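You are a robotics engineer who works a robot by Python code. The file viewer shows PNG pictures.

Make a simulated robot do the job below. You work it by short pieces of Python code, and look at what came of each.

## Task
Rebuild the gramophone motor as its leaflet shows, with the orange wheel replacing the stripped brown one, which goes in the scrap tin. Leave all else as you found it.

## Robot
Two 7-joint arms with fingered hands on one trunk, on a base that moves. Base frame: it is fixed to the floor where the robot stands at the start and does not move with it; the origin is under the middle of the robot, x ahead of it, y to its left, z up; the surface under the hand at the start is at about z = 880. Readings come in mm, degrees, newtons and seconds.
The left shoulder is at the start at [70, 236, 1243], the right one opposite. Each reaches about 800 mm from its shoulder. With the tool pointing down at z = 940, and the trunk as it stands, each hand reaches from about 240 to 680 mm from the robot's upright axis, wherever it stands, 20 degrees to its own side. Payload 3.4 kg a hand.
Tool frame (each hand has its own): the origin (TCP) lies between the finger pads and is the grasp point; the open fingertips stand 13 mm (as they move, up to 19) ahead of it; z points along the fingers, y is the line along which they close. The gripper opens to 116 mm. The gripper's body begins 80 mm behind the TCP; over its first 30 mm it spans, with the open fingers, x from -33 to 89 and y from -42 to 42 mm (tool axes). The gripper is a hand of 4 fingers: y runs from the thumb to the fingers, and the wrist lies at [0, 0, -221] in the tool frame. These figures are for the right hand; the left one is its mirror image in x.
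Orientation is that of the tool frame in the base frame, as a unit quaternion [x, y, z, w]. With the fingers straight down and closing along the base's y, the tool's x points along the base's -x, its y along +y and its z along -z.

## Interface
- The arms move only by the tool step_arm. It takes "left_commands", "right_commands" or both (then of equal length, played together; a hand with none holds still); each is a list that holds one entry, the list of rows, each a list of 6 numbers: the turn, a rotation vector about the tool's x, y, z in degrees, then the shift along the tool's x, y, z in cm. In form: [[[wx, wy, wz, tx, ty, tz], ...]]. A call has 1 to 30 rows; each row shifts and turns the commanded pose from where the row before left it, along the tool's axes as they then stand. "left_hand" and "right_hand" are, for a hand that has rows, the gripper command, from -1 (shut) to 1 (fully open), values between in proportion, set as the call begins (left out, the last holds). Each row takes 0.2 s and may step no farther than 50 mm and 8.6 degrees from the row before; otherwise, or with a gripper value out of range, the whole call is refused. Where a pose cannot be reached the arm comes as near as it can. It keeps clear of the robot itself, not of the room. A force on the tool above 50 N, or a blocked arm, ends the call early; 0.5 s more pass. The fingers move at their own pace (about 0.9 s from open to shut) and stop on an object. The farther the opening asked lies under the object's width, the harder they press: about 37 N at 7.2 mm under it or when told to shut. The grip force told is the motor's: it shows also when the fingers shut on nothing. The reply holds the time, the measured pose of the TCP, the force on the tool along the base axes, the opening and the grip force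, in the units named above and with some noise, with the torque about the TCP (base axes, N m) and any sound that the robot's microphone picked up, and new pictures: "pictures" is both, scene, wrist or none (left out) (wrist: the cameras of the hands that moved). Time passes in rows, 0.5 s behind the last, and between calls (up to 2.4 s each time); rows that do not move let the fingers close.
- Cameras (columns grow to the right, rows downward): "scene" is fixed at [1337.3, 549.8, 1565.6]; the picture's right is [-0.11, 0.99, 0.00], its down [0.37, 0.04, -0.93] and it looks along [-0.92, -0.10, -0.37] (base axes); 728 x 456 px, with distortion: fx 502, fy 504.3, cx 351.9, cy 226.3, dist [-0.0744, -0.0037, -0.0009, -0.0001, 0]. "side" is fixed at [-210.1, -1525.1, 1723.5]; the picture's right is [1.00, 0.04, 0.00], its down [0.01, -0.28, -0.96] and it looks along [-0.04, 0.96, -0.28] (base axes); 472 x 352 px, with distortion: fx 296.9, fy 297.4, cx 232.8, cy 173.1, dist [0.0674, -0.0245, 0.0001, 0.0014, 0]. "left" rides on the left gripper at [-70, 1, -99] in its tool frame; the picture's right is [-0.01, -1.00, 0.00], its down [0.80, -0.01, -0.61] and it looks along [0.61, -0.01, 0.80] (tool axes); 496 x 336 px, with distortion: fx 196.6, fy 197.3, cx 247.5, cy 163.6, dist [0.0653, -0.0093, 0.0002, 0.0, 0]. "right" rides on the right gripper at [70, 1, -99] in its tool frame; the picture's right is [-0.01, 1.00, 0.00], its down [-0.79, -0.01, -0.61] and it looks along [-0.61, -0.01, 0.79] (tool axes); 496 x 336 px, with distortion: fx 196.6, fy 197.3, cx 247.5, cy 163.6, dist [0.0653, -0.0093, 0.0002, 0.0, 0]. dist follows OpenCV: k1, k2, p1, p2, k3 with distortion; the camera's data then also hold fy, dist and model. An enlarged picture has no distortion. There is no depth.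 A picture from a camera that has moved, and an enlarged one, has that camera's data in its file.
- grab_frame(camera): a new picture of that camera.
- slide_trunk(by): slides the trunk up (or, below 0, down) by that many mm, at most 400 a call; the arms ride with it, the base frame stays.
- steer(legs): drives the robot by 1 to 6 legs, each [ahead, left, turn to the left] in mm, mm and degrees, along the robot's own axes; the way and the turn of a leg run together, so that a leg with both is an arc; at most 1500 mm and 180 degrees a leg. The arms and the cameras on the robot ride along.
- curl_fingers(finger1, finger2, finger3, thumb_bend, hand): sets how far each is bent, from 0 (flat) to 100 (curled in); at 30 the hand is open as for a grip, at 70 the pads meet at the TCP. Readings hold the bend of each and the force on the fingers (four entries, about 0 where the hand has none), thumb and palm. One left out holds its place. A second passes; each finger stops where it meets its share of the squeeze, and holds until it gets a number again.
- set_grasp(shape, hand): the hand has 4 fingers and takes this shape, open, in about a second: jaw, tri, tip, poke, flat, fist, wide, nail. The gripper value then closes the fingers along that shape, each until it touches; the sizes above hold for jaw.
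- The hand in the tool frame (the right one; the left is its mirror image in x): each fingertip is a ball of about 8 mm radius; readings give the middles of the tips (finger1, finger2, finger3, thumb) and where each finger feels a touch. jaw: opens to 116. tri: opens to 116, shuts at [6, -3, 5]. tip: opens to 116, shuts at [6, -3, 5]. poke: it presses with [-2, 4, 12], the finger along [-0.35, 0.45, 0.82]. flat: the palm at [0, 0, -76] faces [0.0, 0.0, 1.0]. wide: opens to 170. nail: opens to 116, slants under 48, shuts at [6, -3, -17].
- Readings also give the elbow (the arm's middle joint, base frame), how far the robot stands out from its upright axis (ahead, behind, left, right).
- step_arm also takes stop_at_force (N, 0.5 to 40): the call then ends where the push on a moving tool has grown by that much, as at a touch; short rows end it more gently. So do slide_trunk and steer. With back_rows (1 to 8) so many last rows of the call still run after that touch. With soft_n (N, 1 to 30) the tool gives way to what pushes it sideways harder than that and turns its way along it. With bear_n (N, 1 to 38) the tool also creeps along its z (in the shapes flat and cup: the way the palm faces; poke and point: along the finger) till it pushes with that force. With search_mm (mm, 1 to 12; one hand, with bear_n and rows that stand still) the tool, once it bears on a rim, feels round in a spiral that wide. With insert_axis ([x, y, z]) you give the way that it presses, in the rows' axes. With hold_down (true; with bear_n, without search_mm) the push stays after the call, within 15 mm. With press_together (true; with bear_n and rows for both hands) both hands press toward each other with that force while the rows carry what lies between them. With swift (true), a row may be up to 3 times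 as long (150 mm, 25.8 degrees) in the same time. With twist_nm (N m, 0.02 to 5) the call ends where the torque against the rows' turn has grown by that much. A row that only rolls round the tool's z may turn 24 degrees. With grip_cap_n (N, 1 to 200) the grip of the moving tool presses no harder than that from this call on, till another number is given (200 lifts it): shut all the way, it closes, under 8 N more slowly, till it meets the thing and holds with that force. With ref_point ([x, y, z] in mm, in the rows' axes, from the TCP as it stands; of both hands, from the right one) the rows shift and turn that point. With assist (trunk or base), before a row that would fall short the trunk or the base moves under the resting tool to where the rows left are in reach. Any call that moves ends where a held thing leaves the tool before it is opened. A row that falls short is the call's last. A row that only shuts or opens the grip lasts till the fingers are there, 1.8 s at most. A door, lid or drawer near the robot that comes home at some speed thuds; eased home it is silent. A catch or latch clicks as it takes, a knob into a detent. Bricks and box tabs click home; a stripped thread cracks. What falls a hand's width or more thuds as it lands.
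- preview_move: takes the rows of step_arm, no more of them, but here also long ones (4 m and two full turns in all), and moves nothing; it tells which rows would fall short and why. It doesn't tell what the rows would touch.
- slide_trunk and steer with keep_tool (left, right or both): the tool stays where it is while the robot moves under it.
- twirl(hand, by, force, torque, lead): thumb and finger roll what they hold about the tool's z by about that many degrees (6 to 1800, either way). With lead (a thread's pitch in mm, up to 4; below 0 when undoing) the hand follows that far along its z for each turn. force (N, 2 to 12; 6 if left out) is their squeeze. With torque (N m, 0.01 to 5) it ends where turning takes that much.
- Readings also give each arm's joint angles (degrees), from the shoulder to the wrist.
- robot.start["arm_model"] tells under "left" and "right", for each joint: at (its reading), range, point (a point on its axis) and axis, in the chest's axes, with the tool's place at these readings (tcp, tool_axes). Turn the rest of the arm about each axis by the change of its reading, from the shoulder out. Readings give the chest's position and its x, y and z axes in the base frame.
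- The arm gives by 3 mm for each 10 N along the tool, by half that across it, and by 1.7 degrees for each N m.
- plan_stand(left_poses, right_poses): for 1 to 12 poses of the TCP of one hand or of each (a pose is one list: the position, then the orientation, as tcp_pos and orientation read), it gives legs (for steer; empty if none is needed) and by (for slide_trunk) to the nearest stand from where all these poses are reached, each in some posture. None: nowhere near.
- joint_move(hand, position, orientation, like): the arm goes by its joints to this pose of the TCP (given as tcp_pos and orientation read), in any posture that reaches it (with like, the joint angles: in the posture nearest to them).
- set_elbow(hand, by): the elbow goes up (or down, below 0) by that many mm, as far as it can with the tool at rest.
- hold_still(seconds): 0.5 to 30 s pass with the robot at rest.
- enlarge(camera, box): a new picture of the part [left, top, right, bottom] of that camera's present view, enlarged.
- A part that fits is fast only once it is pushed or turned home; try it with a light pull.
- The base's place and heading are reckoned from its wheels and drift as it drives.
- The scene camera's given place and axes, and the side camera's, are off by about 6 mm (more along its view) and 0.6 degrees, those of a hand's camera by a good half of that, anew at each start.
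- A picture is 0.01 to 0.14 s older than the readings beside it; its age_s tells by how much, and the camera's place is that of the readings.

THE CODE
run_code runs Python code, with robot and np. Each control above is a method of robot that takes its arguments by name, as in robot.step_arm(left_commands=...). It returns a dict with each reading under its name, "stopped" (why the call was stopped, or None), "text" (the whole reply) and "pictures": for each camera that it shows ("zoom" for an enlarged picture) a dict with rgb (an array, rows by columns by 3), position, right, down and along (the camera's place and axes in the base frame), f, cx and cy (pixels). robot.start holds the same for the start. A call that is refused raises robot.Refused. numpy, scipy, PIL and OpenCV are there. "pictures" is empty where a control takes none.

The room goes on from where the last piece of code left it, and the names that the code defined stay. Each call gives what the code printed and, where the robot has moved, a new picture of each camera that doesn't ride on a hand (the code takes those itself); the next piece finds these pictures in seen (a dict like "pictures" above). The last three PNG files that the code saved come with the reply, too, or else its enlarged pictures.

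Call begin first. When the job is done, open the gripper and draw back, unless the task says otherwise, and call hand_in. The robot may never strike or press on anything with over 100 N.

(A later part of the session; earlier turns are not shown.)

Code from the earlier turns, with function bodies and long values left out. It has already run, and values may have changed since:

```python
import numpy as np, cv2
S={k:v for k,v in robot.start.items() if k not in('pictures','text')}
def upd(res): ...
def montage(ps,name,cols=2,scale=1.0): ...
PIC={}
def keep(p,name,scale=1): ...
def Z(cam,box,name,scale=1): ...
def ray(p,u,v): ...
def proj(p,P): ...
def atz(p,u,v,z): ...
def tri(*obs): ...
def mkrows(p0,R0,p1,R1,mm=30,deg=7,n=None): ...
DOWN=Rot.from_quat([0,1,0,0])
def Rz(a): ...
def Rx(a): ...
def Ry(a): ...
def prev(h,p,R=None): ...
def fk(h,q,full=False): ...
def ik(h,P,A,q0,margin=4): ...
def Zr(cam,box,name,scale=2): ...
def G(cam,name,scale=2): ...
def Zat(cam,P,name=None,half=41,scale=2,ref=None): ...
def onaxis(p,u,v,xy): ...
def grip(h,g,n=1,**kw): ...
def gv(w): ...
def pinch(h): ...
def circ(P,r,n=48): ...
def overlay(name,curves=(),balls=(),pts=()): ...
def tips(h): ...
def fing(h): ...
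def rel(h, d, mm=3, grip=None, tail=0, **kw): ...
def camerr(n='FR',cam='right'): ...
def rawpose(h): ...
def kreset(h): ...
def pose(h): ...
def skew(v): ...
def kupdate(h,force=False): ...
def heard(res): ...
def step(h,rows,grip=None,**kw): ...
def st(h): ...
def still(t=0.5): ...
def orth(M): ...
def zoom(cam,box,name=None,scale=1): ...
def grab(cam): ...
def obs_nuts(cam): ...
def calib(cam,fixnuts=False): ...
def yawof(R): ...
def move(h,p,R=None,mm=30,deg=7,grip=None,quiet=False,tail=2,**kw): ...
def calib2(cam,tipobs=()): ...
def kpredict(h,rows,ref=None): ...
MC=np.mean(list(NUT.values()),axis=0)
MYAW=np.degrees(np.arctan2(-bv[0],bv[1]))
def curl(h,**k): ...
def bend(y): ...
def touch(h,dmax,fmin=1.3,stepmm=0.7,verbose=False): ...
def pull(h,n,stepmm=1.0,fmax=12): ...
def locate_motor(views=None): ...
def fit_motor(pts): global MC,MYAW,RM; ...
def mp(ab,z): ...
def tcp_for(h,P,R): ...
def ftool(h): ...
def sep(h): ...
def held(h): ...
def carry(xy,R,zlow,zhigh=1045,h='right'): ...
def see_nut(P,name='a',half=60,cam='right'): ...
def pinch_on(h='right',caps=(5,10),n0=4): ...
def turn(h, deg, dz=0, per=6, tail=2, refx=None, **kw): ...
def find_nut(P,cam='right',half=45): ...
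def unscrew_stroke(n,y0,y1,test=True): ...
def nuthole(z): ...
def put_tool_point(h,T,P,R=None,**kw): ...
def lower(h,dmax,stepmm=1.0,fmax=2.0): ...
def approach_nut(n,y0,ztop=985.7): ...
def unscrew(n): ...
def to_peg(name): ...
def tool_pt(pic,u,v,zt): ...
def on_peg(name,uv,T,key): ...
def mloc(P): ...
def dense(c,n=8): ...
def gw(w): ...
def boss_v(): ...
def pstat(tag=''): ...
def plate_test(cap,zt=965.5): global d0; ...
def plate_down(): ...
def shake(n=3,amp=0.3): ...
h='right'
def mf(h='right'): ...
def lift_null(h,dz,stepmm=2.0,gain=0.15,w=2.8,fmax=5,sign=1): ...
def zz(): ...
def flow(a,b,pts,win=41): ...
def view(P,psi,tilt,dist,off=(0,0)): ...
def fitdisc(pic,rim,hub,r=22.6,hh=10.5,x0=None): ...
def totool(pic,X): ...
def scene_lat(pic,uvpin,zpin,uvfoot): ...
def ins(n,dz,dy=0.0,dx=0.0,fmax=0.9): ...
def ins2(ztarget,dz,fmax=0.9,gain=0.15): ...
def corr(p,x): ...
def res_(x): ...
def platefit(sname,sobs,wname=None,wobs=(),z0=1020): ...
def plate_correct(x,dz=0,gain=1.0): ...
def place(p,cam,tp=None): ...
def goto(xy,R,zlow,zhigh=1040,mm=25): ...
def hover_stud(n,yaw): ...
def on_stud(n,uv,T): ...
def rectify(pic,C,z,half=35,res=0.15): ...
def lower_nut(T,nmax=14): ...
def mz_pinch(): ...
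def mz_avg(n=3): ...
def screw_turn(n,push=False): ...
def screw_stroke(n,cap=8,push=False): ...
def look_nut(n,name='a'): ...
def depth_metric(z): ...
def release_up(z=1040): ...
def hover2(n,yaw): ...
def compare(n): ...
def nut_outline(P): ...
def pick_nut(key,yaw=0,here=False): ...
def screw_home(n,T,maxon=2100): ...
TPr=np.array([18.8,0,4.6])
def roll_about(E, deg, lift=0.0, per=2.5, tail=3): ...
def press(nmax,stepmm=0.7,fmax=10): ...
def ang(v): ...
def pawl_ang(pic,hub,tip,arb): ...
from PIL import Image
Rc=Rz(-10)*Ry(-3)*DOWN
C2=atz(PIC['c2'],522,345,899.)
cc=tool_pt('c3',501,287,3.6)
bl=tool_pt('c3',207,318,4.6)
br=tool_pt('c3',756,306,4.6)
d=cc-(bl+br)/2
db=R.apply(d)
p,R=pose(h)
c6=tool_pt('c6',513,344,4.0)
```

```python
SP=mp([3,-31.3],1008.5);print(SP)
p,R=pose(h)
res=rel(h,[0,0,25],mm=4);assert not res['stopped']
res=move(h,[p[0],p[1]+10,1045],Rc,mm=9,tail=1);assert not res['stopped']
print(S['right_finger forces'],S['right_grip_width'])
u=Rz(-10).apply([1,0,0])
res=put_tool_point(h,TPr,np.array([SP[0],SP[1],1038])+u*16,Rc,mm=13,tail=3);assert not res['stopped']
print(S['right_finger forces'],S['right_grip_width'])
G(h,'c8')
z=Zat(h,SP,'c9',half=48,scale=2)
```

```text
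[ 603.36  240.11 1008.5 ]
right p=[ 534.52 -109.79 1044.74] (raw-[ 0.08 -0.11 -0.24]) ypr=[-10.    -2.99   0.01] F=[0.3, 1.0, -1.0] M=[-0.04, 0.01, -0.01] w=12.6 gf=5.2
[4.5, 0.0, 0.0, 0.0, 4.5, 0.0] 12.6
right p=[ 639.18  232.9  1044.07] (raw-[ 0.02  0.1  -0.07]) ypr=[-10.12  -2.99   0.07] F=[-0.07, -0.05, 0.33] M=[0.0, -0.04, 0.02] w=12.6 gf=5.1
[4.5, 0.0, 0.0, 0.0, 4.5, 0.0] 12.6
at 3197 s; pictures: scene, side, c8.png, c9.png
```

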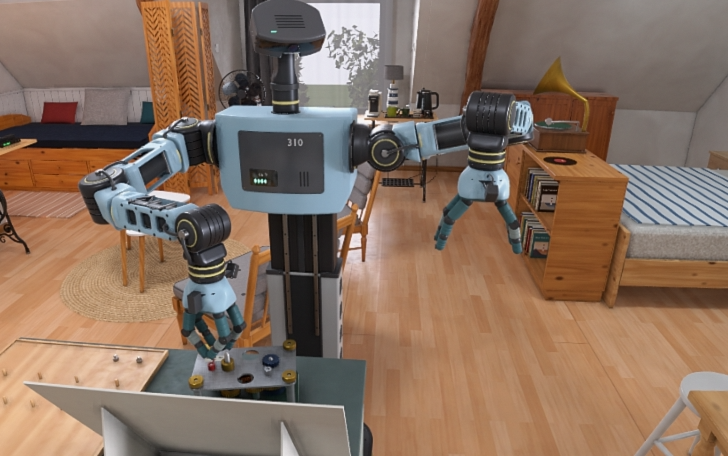

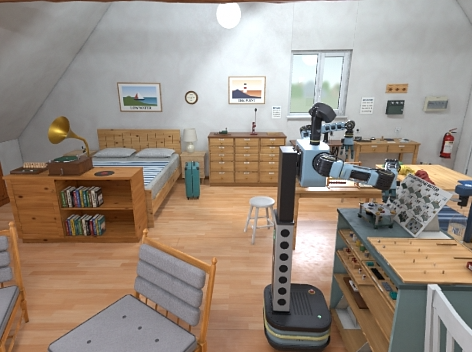

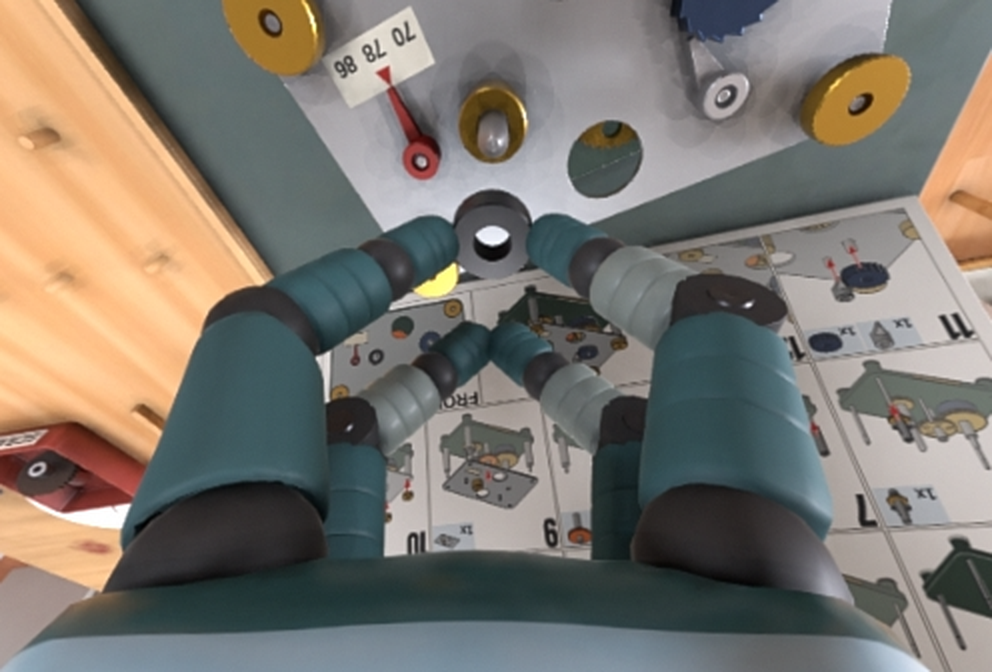

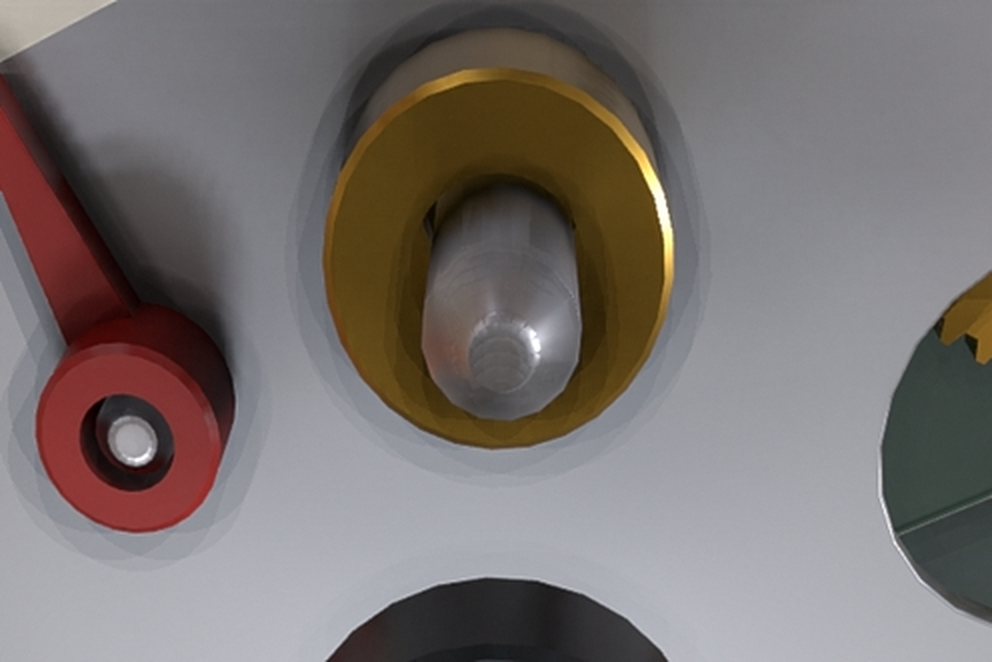

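```python
S9=atz(PIC['c9'],502,359,1008.5);print(S9, atz(PIC['c9'],499,258,988))
ct=tool_pt('c7',497,344,4.0);print(ct)
# the collar's axis is vertical at this pitch
res=put_tool_point(h,ct,[S9[0],S9[1],1036],Rc,mm=4,tail=1,quiet=True)
res=put_tool_point(h,ct,[S9[0],S9[1],1021.5],Rc,mm=3,tail=4);assert not res['stopped']
z=Zat(h,np.array([S9[0],S9[1],1015]),'ca',half=48,scale=2)
overlay('ca',pts=[S9])
Zat('scene',np.array([S9[0],S9[1],1005.]),'c',half=26,scale=1.2)
```

```text
[ 605.24  240.27 1008.5 ] [604.51 240.15 988.  ]
[17.93  0.31  4.  ]
right p=[ 621.87  236.9  1026.88] (raw-[-1.37  0.    0.82]) ypr=[-9.99 -2.98  0.  ] F=[-0.11, 0.16, -0.5] M=[0.05, -0.03, -0.02] w=12.6 gf=5.1
at 3200 s; pictures: scene, side, ca.png, c.png
```

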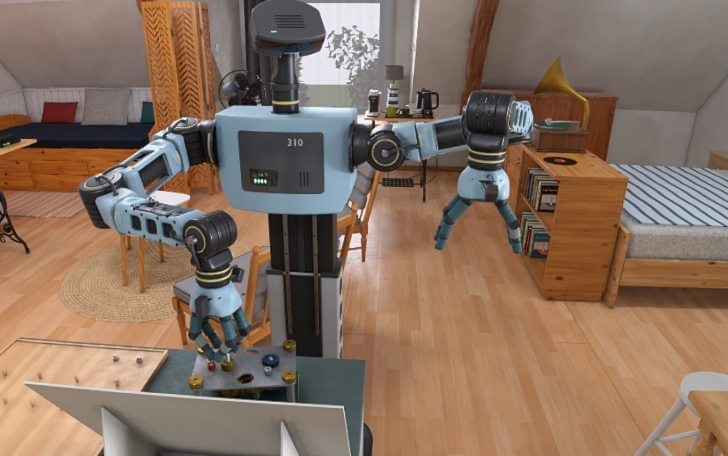

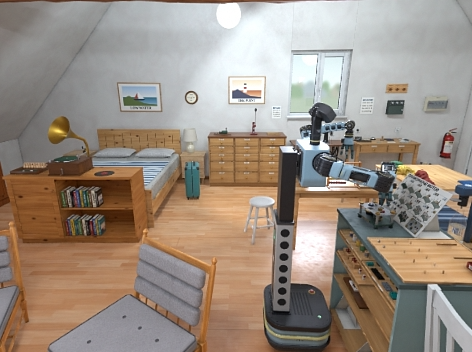

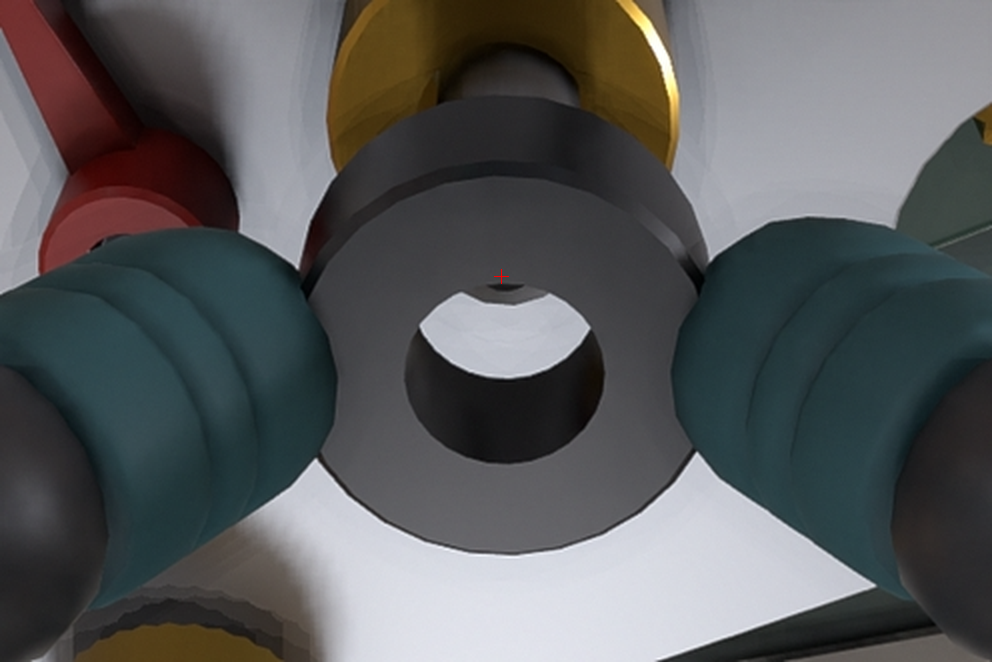

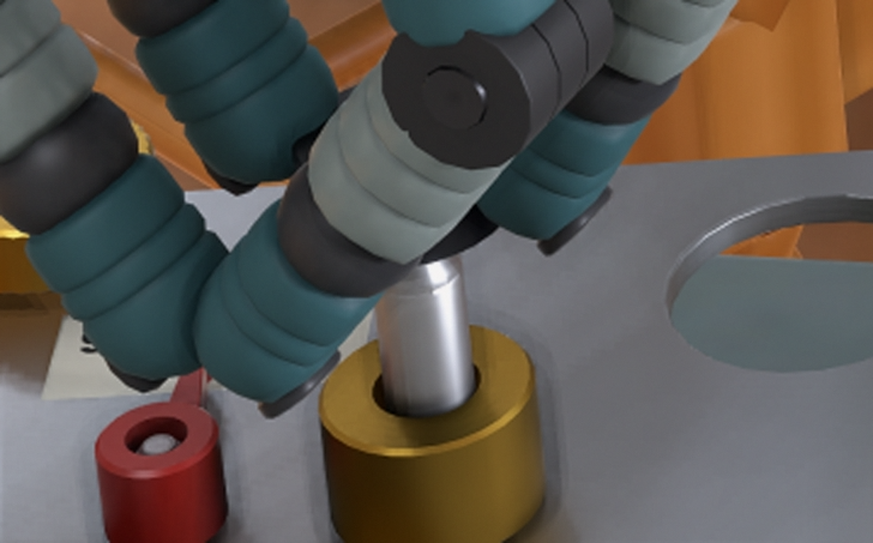

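```python
res=rel(h,-u*0.5+[0,0,-3.2],mm=1.2,tail=4);print(st(h))
z=Zat(h,np.array([S9[0],S9[1],1013]),'cb',half=40,scale=2)
p,R=pose(h);print(p+R.apply(ct))
```

```text
right p=[ 621.65  236.96 1023.66] (raw-[ 0.75 -0.06 -0.06]) ypr=[-9.99 -2.99  0.  ] F=[0.26, -0.01, -0.4] M=[0.0, 0.02, -0.04] w=12.6 gf=5.0
[ 604.27  240.34 1018.73]
at 3202 s; pictures: scene, side, cb.png
```

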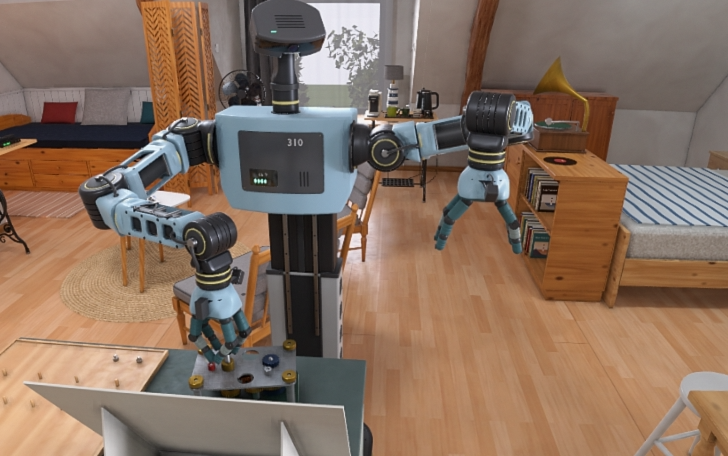

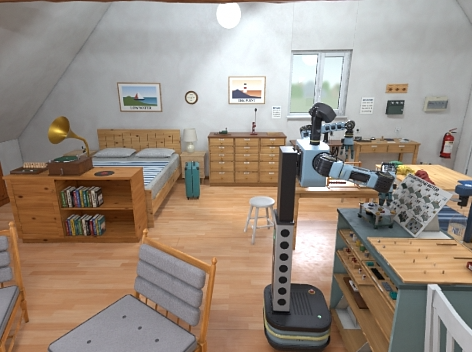

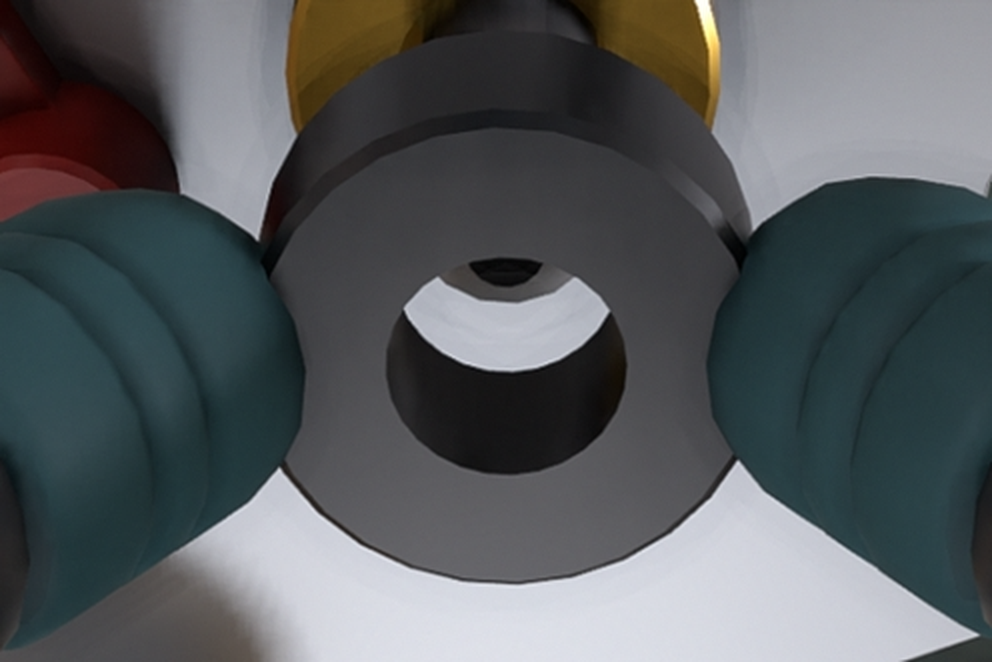

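```python
res=rel(h,-u*0.6,mm=1,tail=2)
f=lower(h,11,stepmm=1.0,fmax=1.2)
p,R=pose(h);print(p+R.apply(ct),S['right_finger forces'])
z=Zat(h,p+R.apply(ct),'cc',half=40,scale=2)
```

```text
(np.float64(1022.6), [0.3, -0.2, -0.3])
(np.float64(1021.5), [0.1, 0.1, -0.2])
(np.float64(1020.5), [0.0, 0.4, 0.1])
(np.float64(1019.3), [0.1, -0.3, -0.1])
(np.float64(1018.3), [-0.2, -0.1, -0.2])
(np.float64(1017.2), [-0.1, 0.2, -0.1])
(np.float64(1016.2), [-0.0, -0.0, -0.4])
(np.float64(1015.3), [-0.3, 0.1, -0.4])
(np.float64(1014.3), [0.3, -0.2, -0.0])
(np.float64(1013.3), [-0.3, -0.0, -0.2])
(np.float64(1012.6), [-0.0, -0.2, -0.3])
[ 603.11  239.56 1007.65] [5.1, 0.0, 0.1, 0.0, 5.1, 0.0]
at 3212 s; pictures: scene, side, cc.png
```

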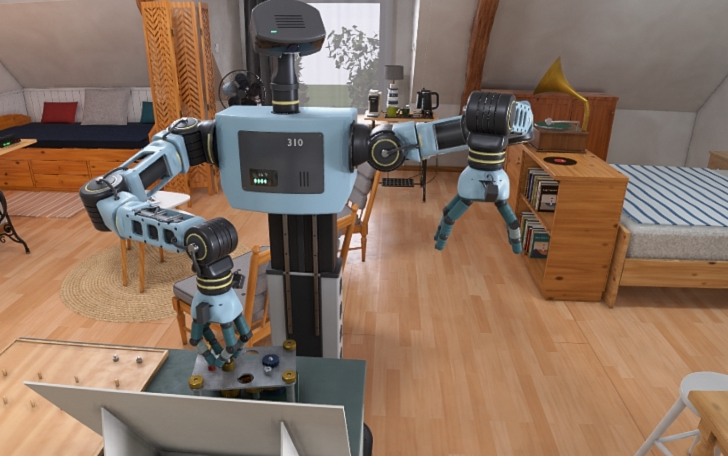

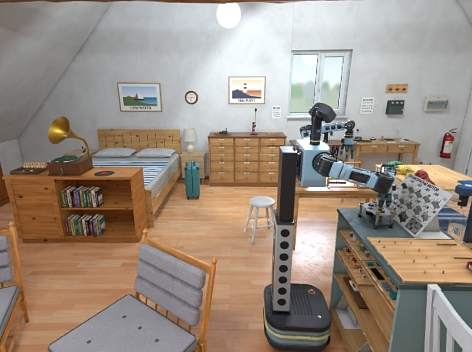

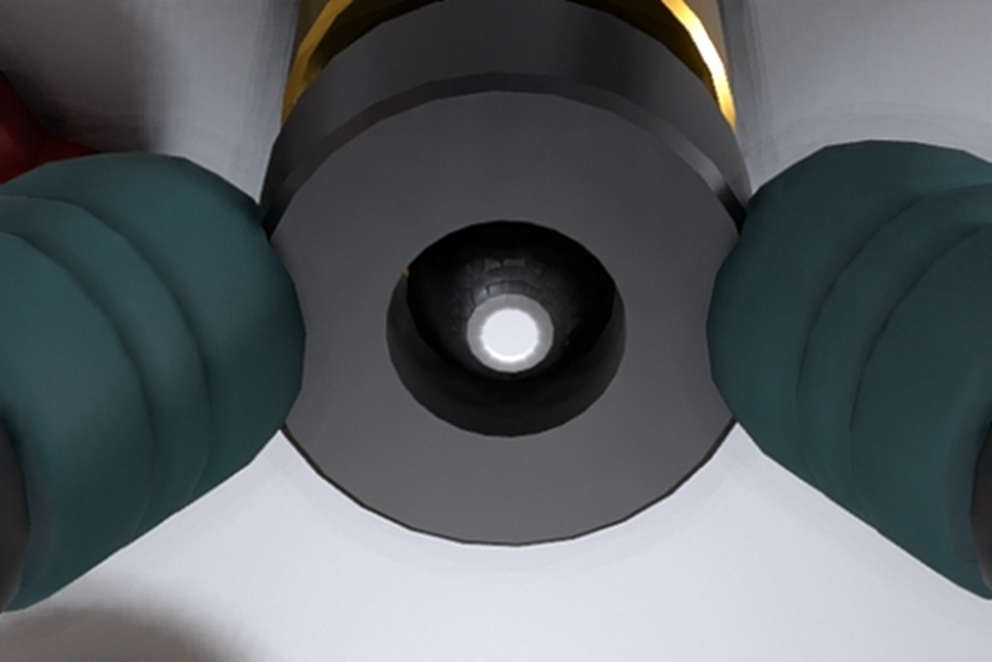

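```python
for i in range(14):
    res=rel(h,[0,0,-0.8],tail=3);f=mf();p,R=pose(h)
    print((p+R.apply(ct)).round(1),f,S['right_finger forces'],heard(res))
    if res['stopped'] or f[2]>2.0 or np.linalg.norm(f[:2])>3 or (p+R.apply(ct))[2]<998.5: break
z=Zat(h,p+R.apply(ct),'cc',half=40,scale=2)
```

```text
[ 602.9  239.4 1006.7] [ 0.25  0.03 -0.22] [5.1, 0.0, 0.1, 0.0, 5.1, 0.0] []
[ 602.9  239.3 1006.1] [0.01 0.02 0.04] [5.2, 0.0, 0.1, 0.1, 5.1, 0.0] []
[ 602.8  239.1 1005.2] [ 0.21  0.07 -0.65] [5.2, 0.0, 0.0, 0.1, 5.1, 0.0] []
[ 603.   239.1 1004.5] [ 0.52  0.08 -0.23] [5.2, 0.0, 0.0, 0.0, 5.1, 0.0] []
[ 602.9  239.2 1003.5] [-0.07 -0.09 -0.4 ] [5.0, 0.0, 0.0, 0.1, 5.1, 0.0] []
[ 602.9  239.1 1002.6] [ 0.09  0.09 -0.96] [5.0, 0.1, 0.0, 0.0, 5.2, 0.0] []
[ 603.1  239.2 1001.8] [ 0.39 -0.16 -0.29] [5.0, 0.1, 0.0, 0.0, 5.1, 0.0] []
[ 603.   239.3 1001.1] [0.15 0.14 0.01] [5.3, 0.1, 0.0, 0.0, 5.0, 0.0] []
[ 603.   239.1 1000.3] [-0.09 -0.06 -0.06] [5.1, 0.0, 0.0, 0.0, 5.2, 0.1] []
[603.2 239.1 999.6] [ 0.02  0.04 -0.05] [5.1, 0.0, 0.1, 0.0, 5.1, 0.0] []
[603.3 239.3 998.8] [0.02 0.27 0.06] [5.1, 0.0, 0.0, 0.1, 5.1, 0.0] []
   ['heard: snap']
[603.3 239.3 998. ] [-0.16  0.21  0.79] [5.4, 0.0, 0.1, 0.0, 5.3, 0.0] ['heard: snap']
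at 3223 s; pictures: scene, side, cc.png
```

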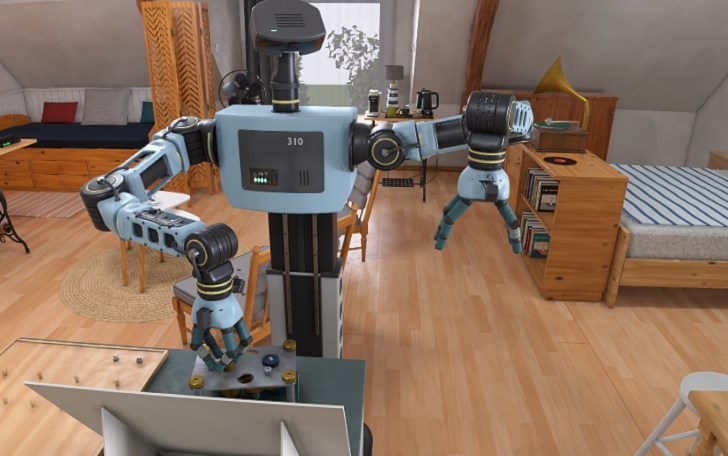

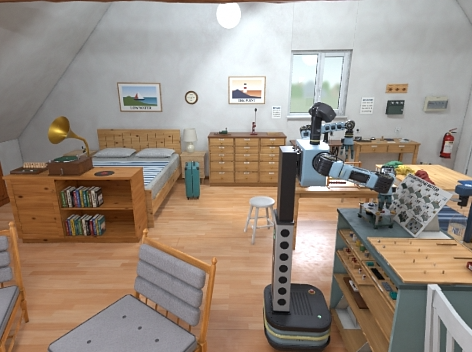

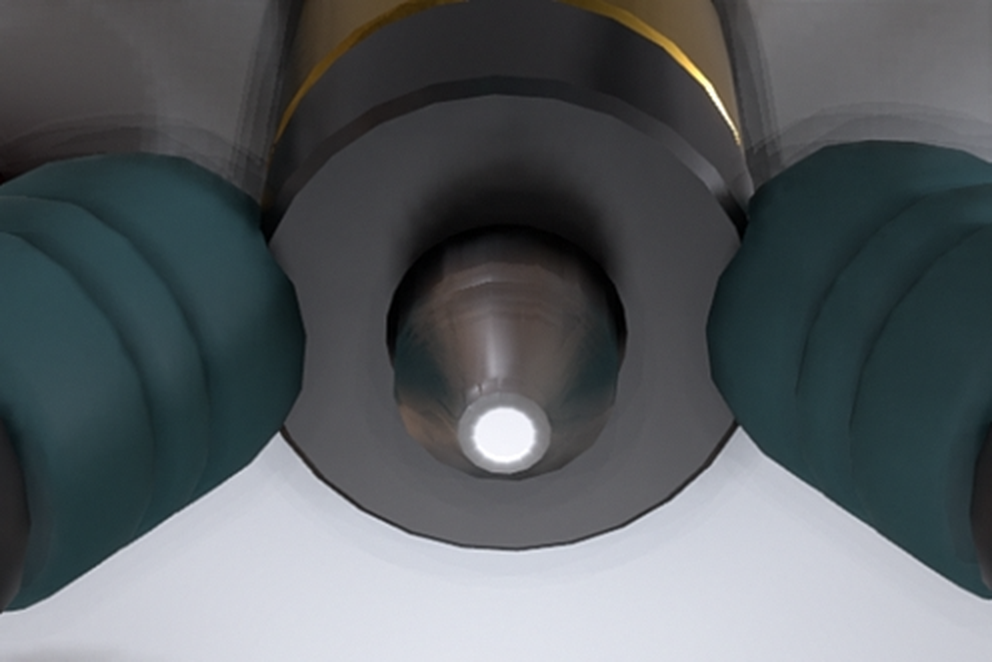

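```python
for i in range(6):
    res=rel(h,[0,0,0.6],tail=3);f=mf();p,R=pose(h)
    print((p+R.apply(ct)).round(1),f,S['right_finger forces'],heard(res))
    if res['stopped'] or f[2]<-1.7: break
print('down')
for i in range(8):
    res=rel(h,[0,0,-0.6],tail=3);f=mf();p,R=pose(h)
    print((p+R.apply(ct)).round(1),f,S['right_finger forces'],heard(res))
    if res['stopped'] or f[2]>1.6 or (p+R.apply(ct))[2]<997.4: break
```

```text
[603.2 239.3 998.6] [-0.18  0.49  2.38] [5.4, 0.1, 0.1, 0.0, 5.2, 0.1] []
[603.3 239.5 999.2] [0.4  0.42 0.04] [5.4, 0.1, 0.0, 0.0, 4.9, 0.0] []
[603.2 239.6 999.9] [ 0.15  0.16 -0.15] [5.1, 0.0, 0.0, 0.0, 5.0, 0.1] []
[ 603.3  239.6 1000.4] [-0.28 -0.26 -1.49] [5.0, 0.0, 0.0, 0.0, 4.9, 0.0] []
[ 603.5  239.5 1001. ] [ 0.43  0.27 -1.26] [5.0, 0.1, 0.0, 0.0, 4.9, 0.1] []
[ 603.6  239.4 1001.6] [-0.21  0.02 -2.74] [4.8, 0.0, 0.0, 0.1, 4.6, 0.0] []
down
[ 603.6  239.4 1001. ] [ 0.13  0.03 -2.08] [4.9, 0.1, 0.1, 0.0, 4.7, 0.0] []
[ 603.6  239.3 1000.3] [ 0.29  0.44 -1.23] [5.0, 0.0, 0.0, 0.0, 4.8, 0.0] []
[603.6 239.3 999.7] [-0.05  0.   -1.07] [5.0, 0.0, 0.0, 0.1, 4.8, 0.1] []
[603.4 239.2 999.1] [0.32 0.44 0.09] [5.5, 0.0, 0.0, 0.0, 4.7, 0.0] []
[603.5 239.3 998.6] [ 0.57 -0.15  0.98] [5.3, 0.0, 0.0, 0.0, 5.0, 0.0] []
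[603.5 239.3 998. ] [0.24 0.16 1.55] [5.3, 0.0, 0.1, 0.0, 5.0, 0.0] []
[603.7 239.2 997.6] [0.03 0.95 3.32] [6.0, 0.1, 0.0, 0.1, 5.1, 0.0] []
at 3235 s; pictures: scene, side
```

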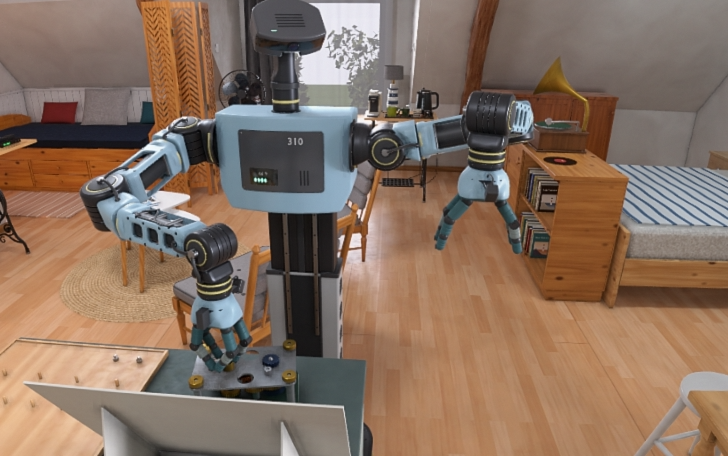

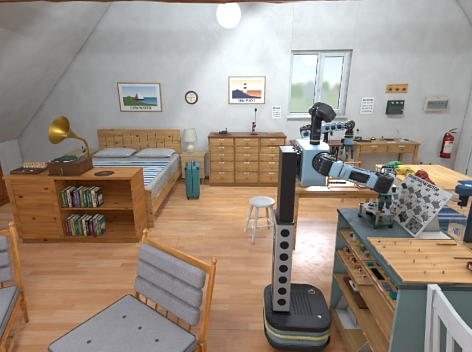

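```python
rel(h,[0,0,1.3],tail=2);print(mf())
res=grip(h,gv(38),4);print(st(h),S['right_finger forces'])
res=rel(h,[0,0,45],mm=5,tail=1);print(st(h));assert not res['stopped']
res=grip(h,1,3)
p,R=view(mp([0,0],975),MYAW,26,235)
res=move(h,p,R,mm=15,deg=5,tail=3)
G(h,'fin0')
z=Zat(h,mp([0,0],975),'fin1',half=100,scale=2.4)
r=PIC['top0']
Image.fromarray(r['rgb']).resize((r['rgb'].shape[1]*2,r['rgb'].shape[0]*2),Image.BICUBIC).save('top0b.png')
```

```text
[0.29 0.25 1.23]
right p=[ 621.01  235.6  1003.67] (raw-[ 0.09 -1.3  -0.87]) ypr=[-10.06  -2.93   0.05] F=[0.0, 0.13, 0.26] M=[-0.01, 0.01, -0.01] w=37.6 gf=0.0 [0.2, 0.1, 0.0, 0.0, 0.0, 0.0]
right p=[ 621.31  235.76 1048.6 ] (raw-[ 0.79  0.44 -0.2 ]) ypr=[-10.07  -2.88   0.03] F=[-0.8, 0.2, -0.7] M=[0.02, 0.03, 0.02] w=37.6 gf=0.1
right p=[ 566.57  265.29 1084.79] (raw-[ 0.53 -0.09 -0.79]) ypr=[12.35 26.03  0.01] F=[-0.07, -0.11, -0.12] M=[0.0, 0.0, 0.01] w=115.5 gf=0.0
at 3243 s; pictures: scene, side, fin0.png, fin1.png, top0b.png
```

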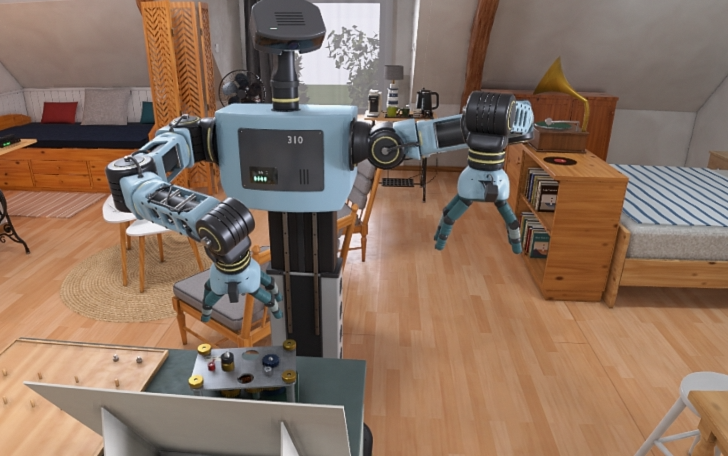

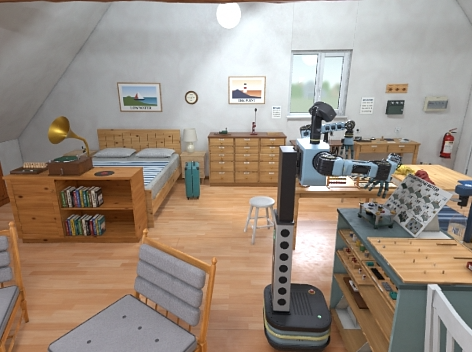

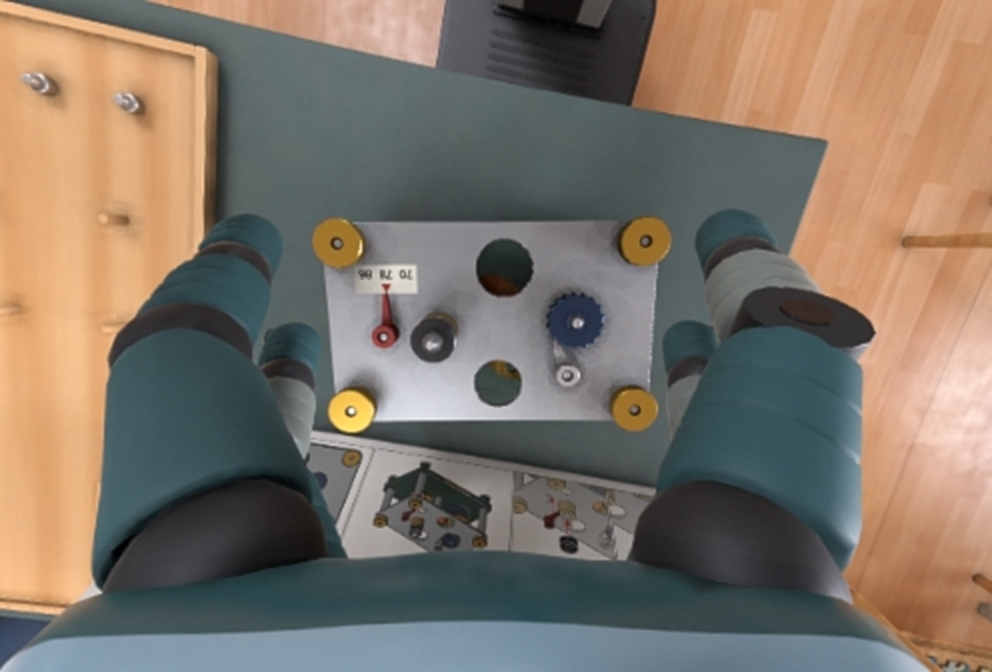

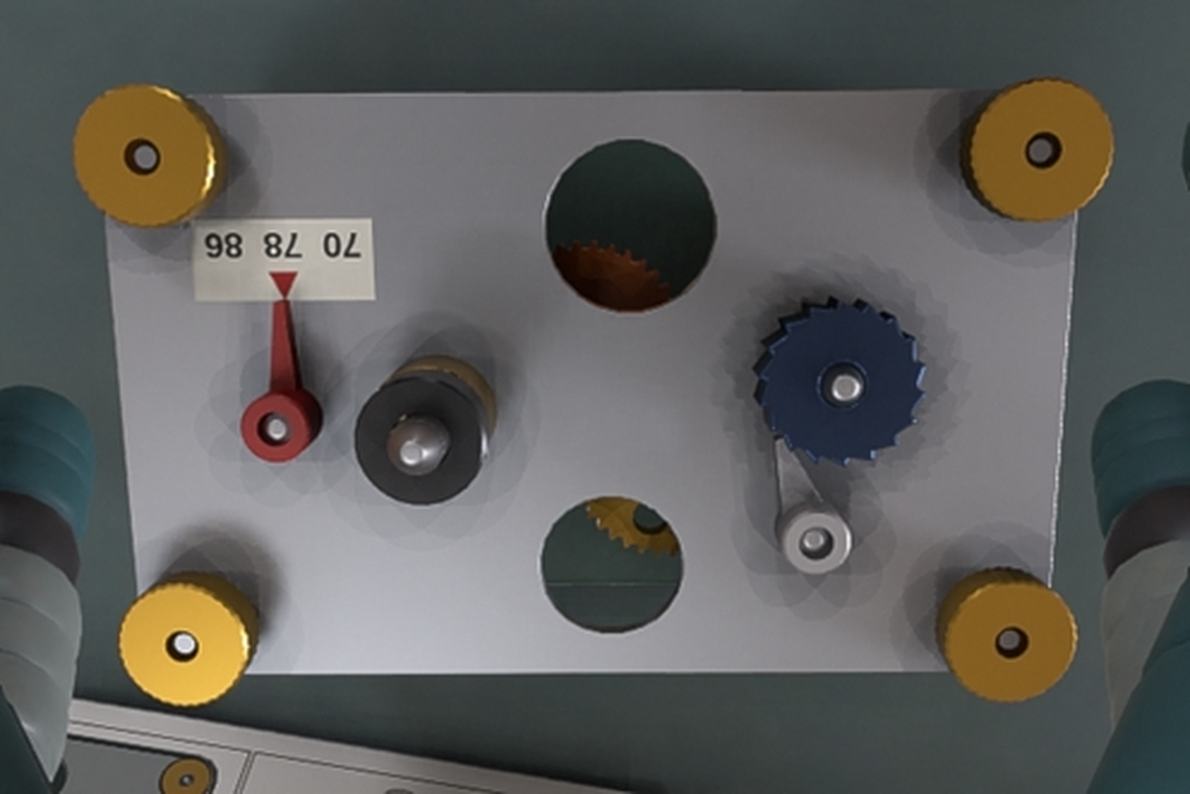

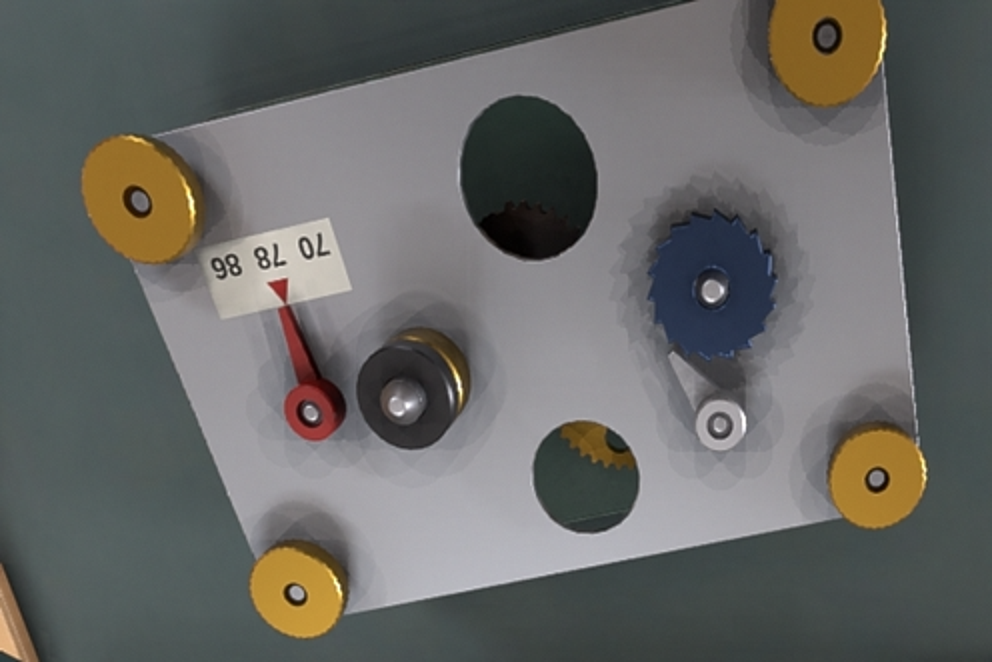

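```python
Zat('scene',np.array([MC[0]+10,MC[1],975]),'fs1',half=62,scale=1.7)
Zat('scene',mp([12,45],978),'fs2',half=22,scale=1.4)
print(PIC['tin2']['tool'],PIC['s1']['tool'], PIC['tin2']['position'])
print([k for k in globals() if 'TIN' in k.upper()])
```

```text
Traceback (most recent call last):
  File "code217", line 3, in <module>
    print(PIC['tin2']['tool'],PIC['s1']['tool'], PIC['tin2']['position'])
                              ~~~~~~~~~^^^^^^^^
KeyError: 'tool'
at 3243 s; pictures: fs1.png, fs2.png
```

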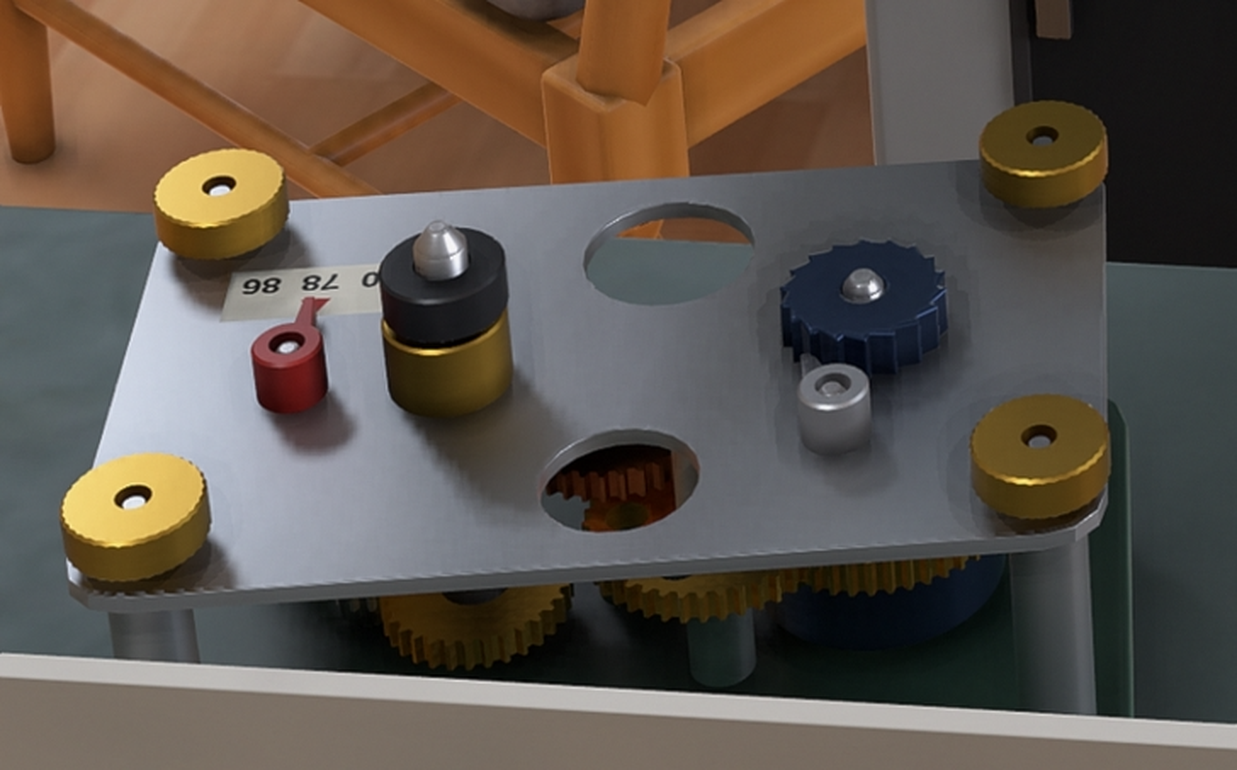

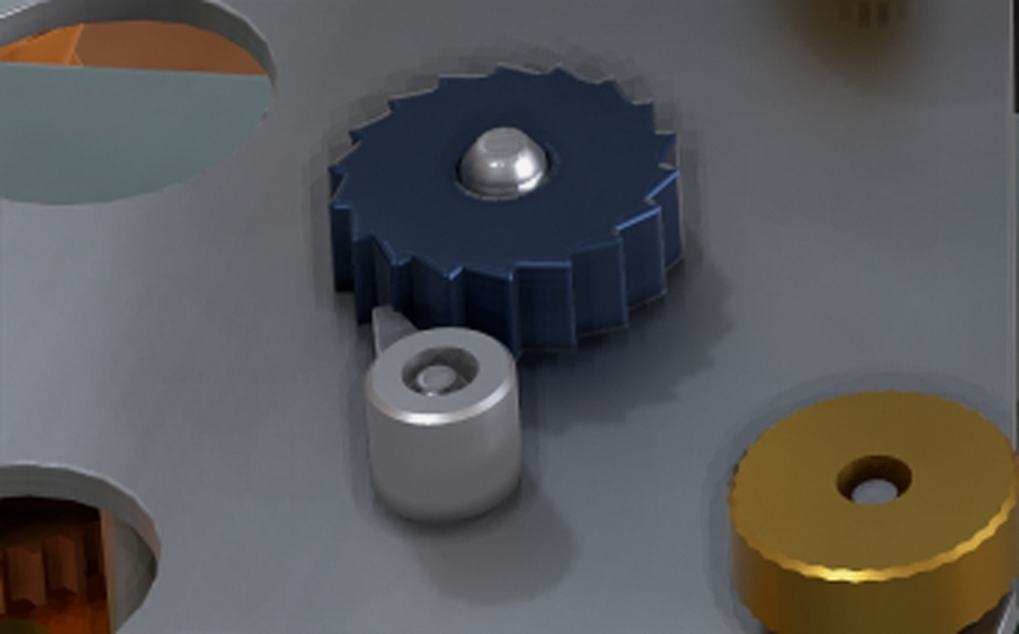

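```python
print(PIC['tin2']['position'],PIC['tin2']['along'])
Rv=Rz(-15)*DOWN
res=move(h,[540,200,1130],Rz(0)*Ry(10)*DOWN,mm=20,deg=5,tail=0,quiet=True);assert not res['stopped']
res=move(h,[560,-100,1130],Rv,mm=25,deg=5,tail=3);assert not res['stopped']
G(h,'fb')
```

```text
[ 656.13 -177.08 1118.71] [ 0.74 -0.28 -0.61]
right p=[ 559.57  -98.93 1130.57] (raw-[-0.07  0.13  0.03]) ypr=[-14.95   0.05  -0.16] F=[-0.11, 0.01, -0.06] M=[0.0, -0.01, -0.02] w=115.5 gf=0.0
at 3249 s; pictures: scene, side, fb.png
```

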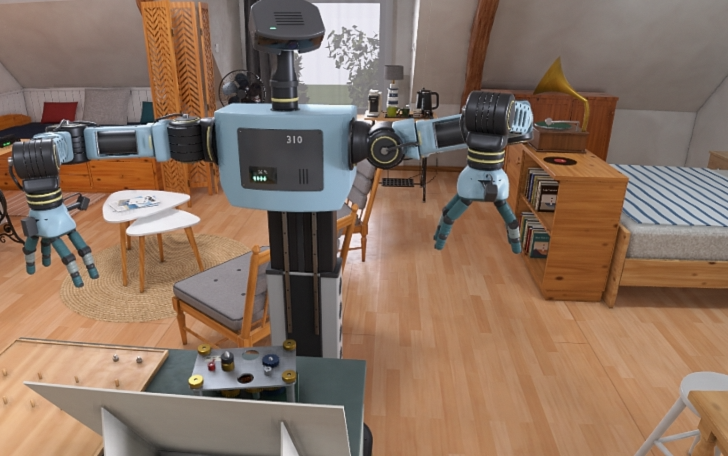

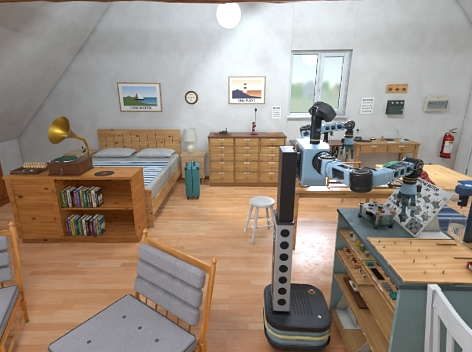

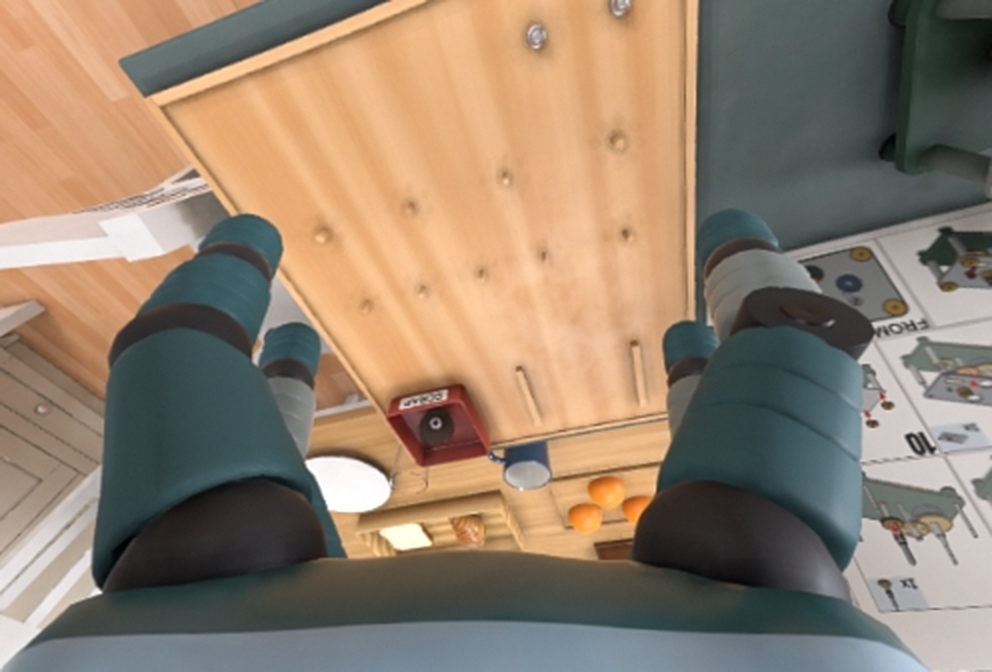

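```python
Z(h,[178,185,258,239],'ftin',scale=2)
res=move(h,[470,-90,1180],Rv,mm=20,deg=5,tail=3);print(res['stopped'])
res=upd(robot.hold_still(seconds=3))
print(S['right_grip_width'],S.get('left_grip_width'),S.get('left_tcp_pos'),heard(res))
Zat('scene',np.array([MC[0]+10,MC[1],975]),'fs1',half=62,scale=1.5)
```

```text
right p=[ 471.27  -89.64 1179.93] (raw-[ 0.73  0.24 -0.03]) ypr=[-14.96  -0.01   0.02] F=[-0.43, 0.61, 0.15] M=[-0.01, 0.01, 0.01] w=115.5 gf=0.0
None
115.5 115.8 [515.4, 683.8, 1216.4] []
at 3254 s; pictures: scene, side, ftin.png, fs1.png
```

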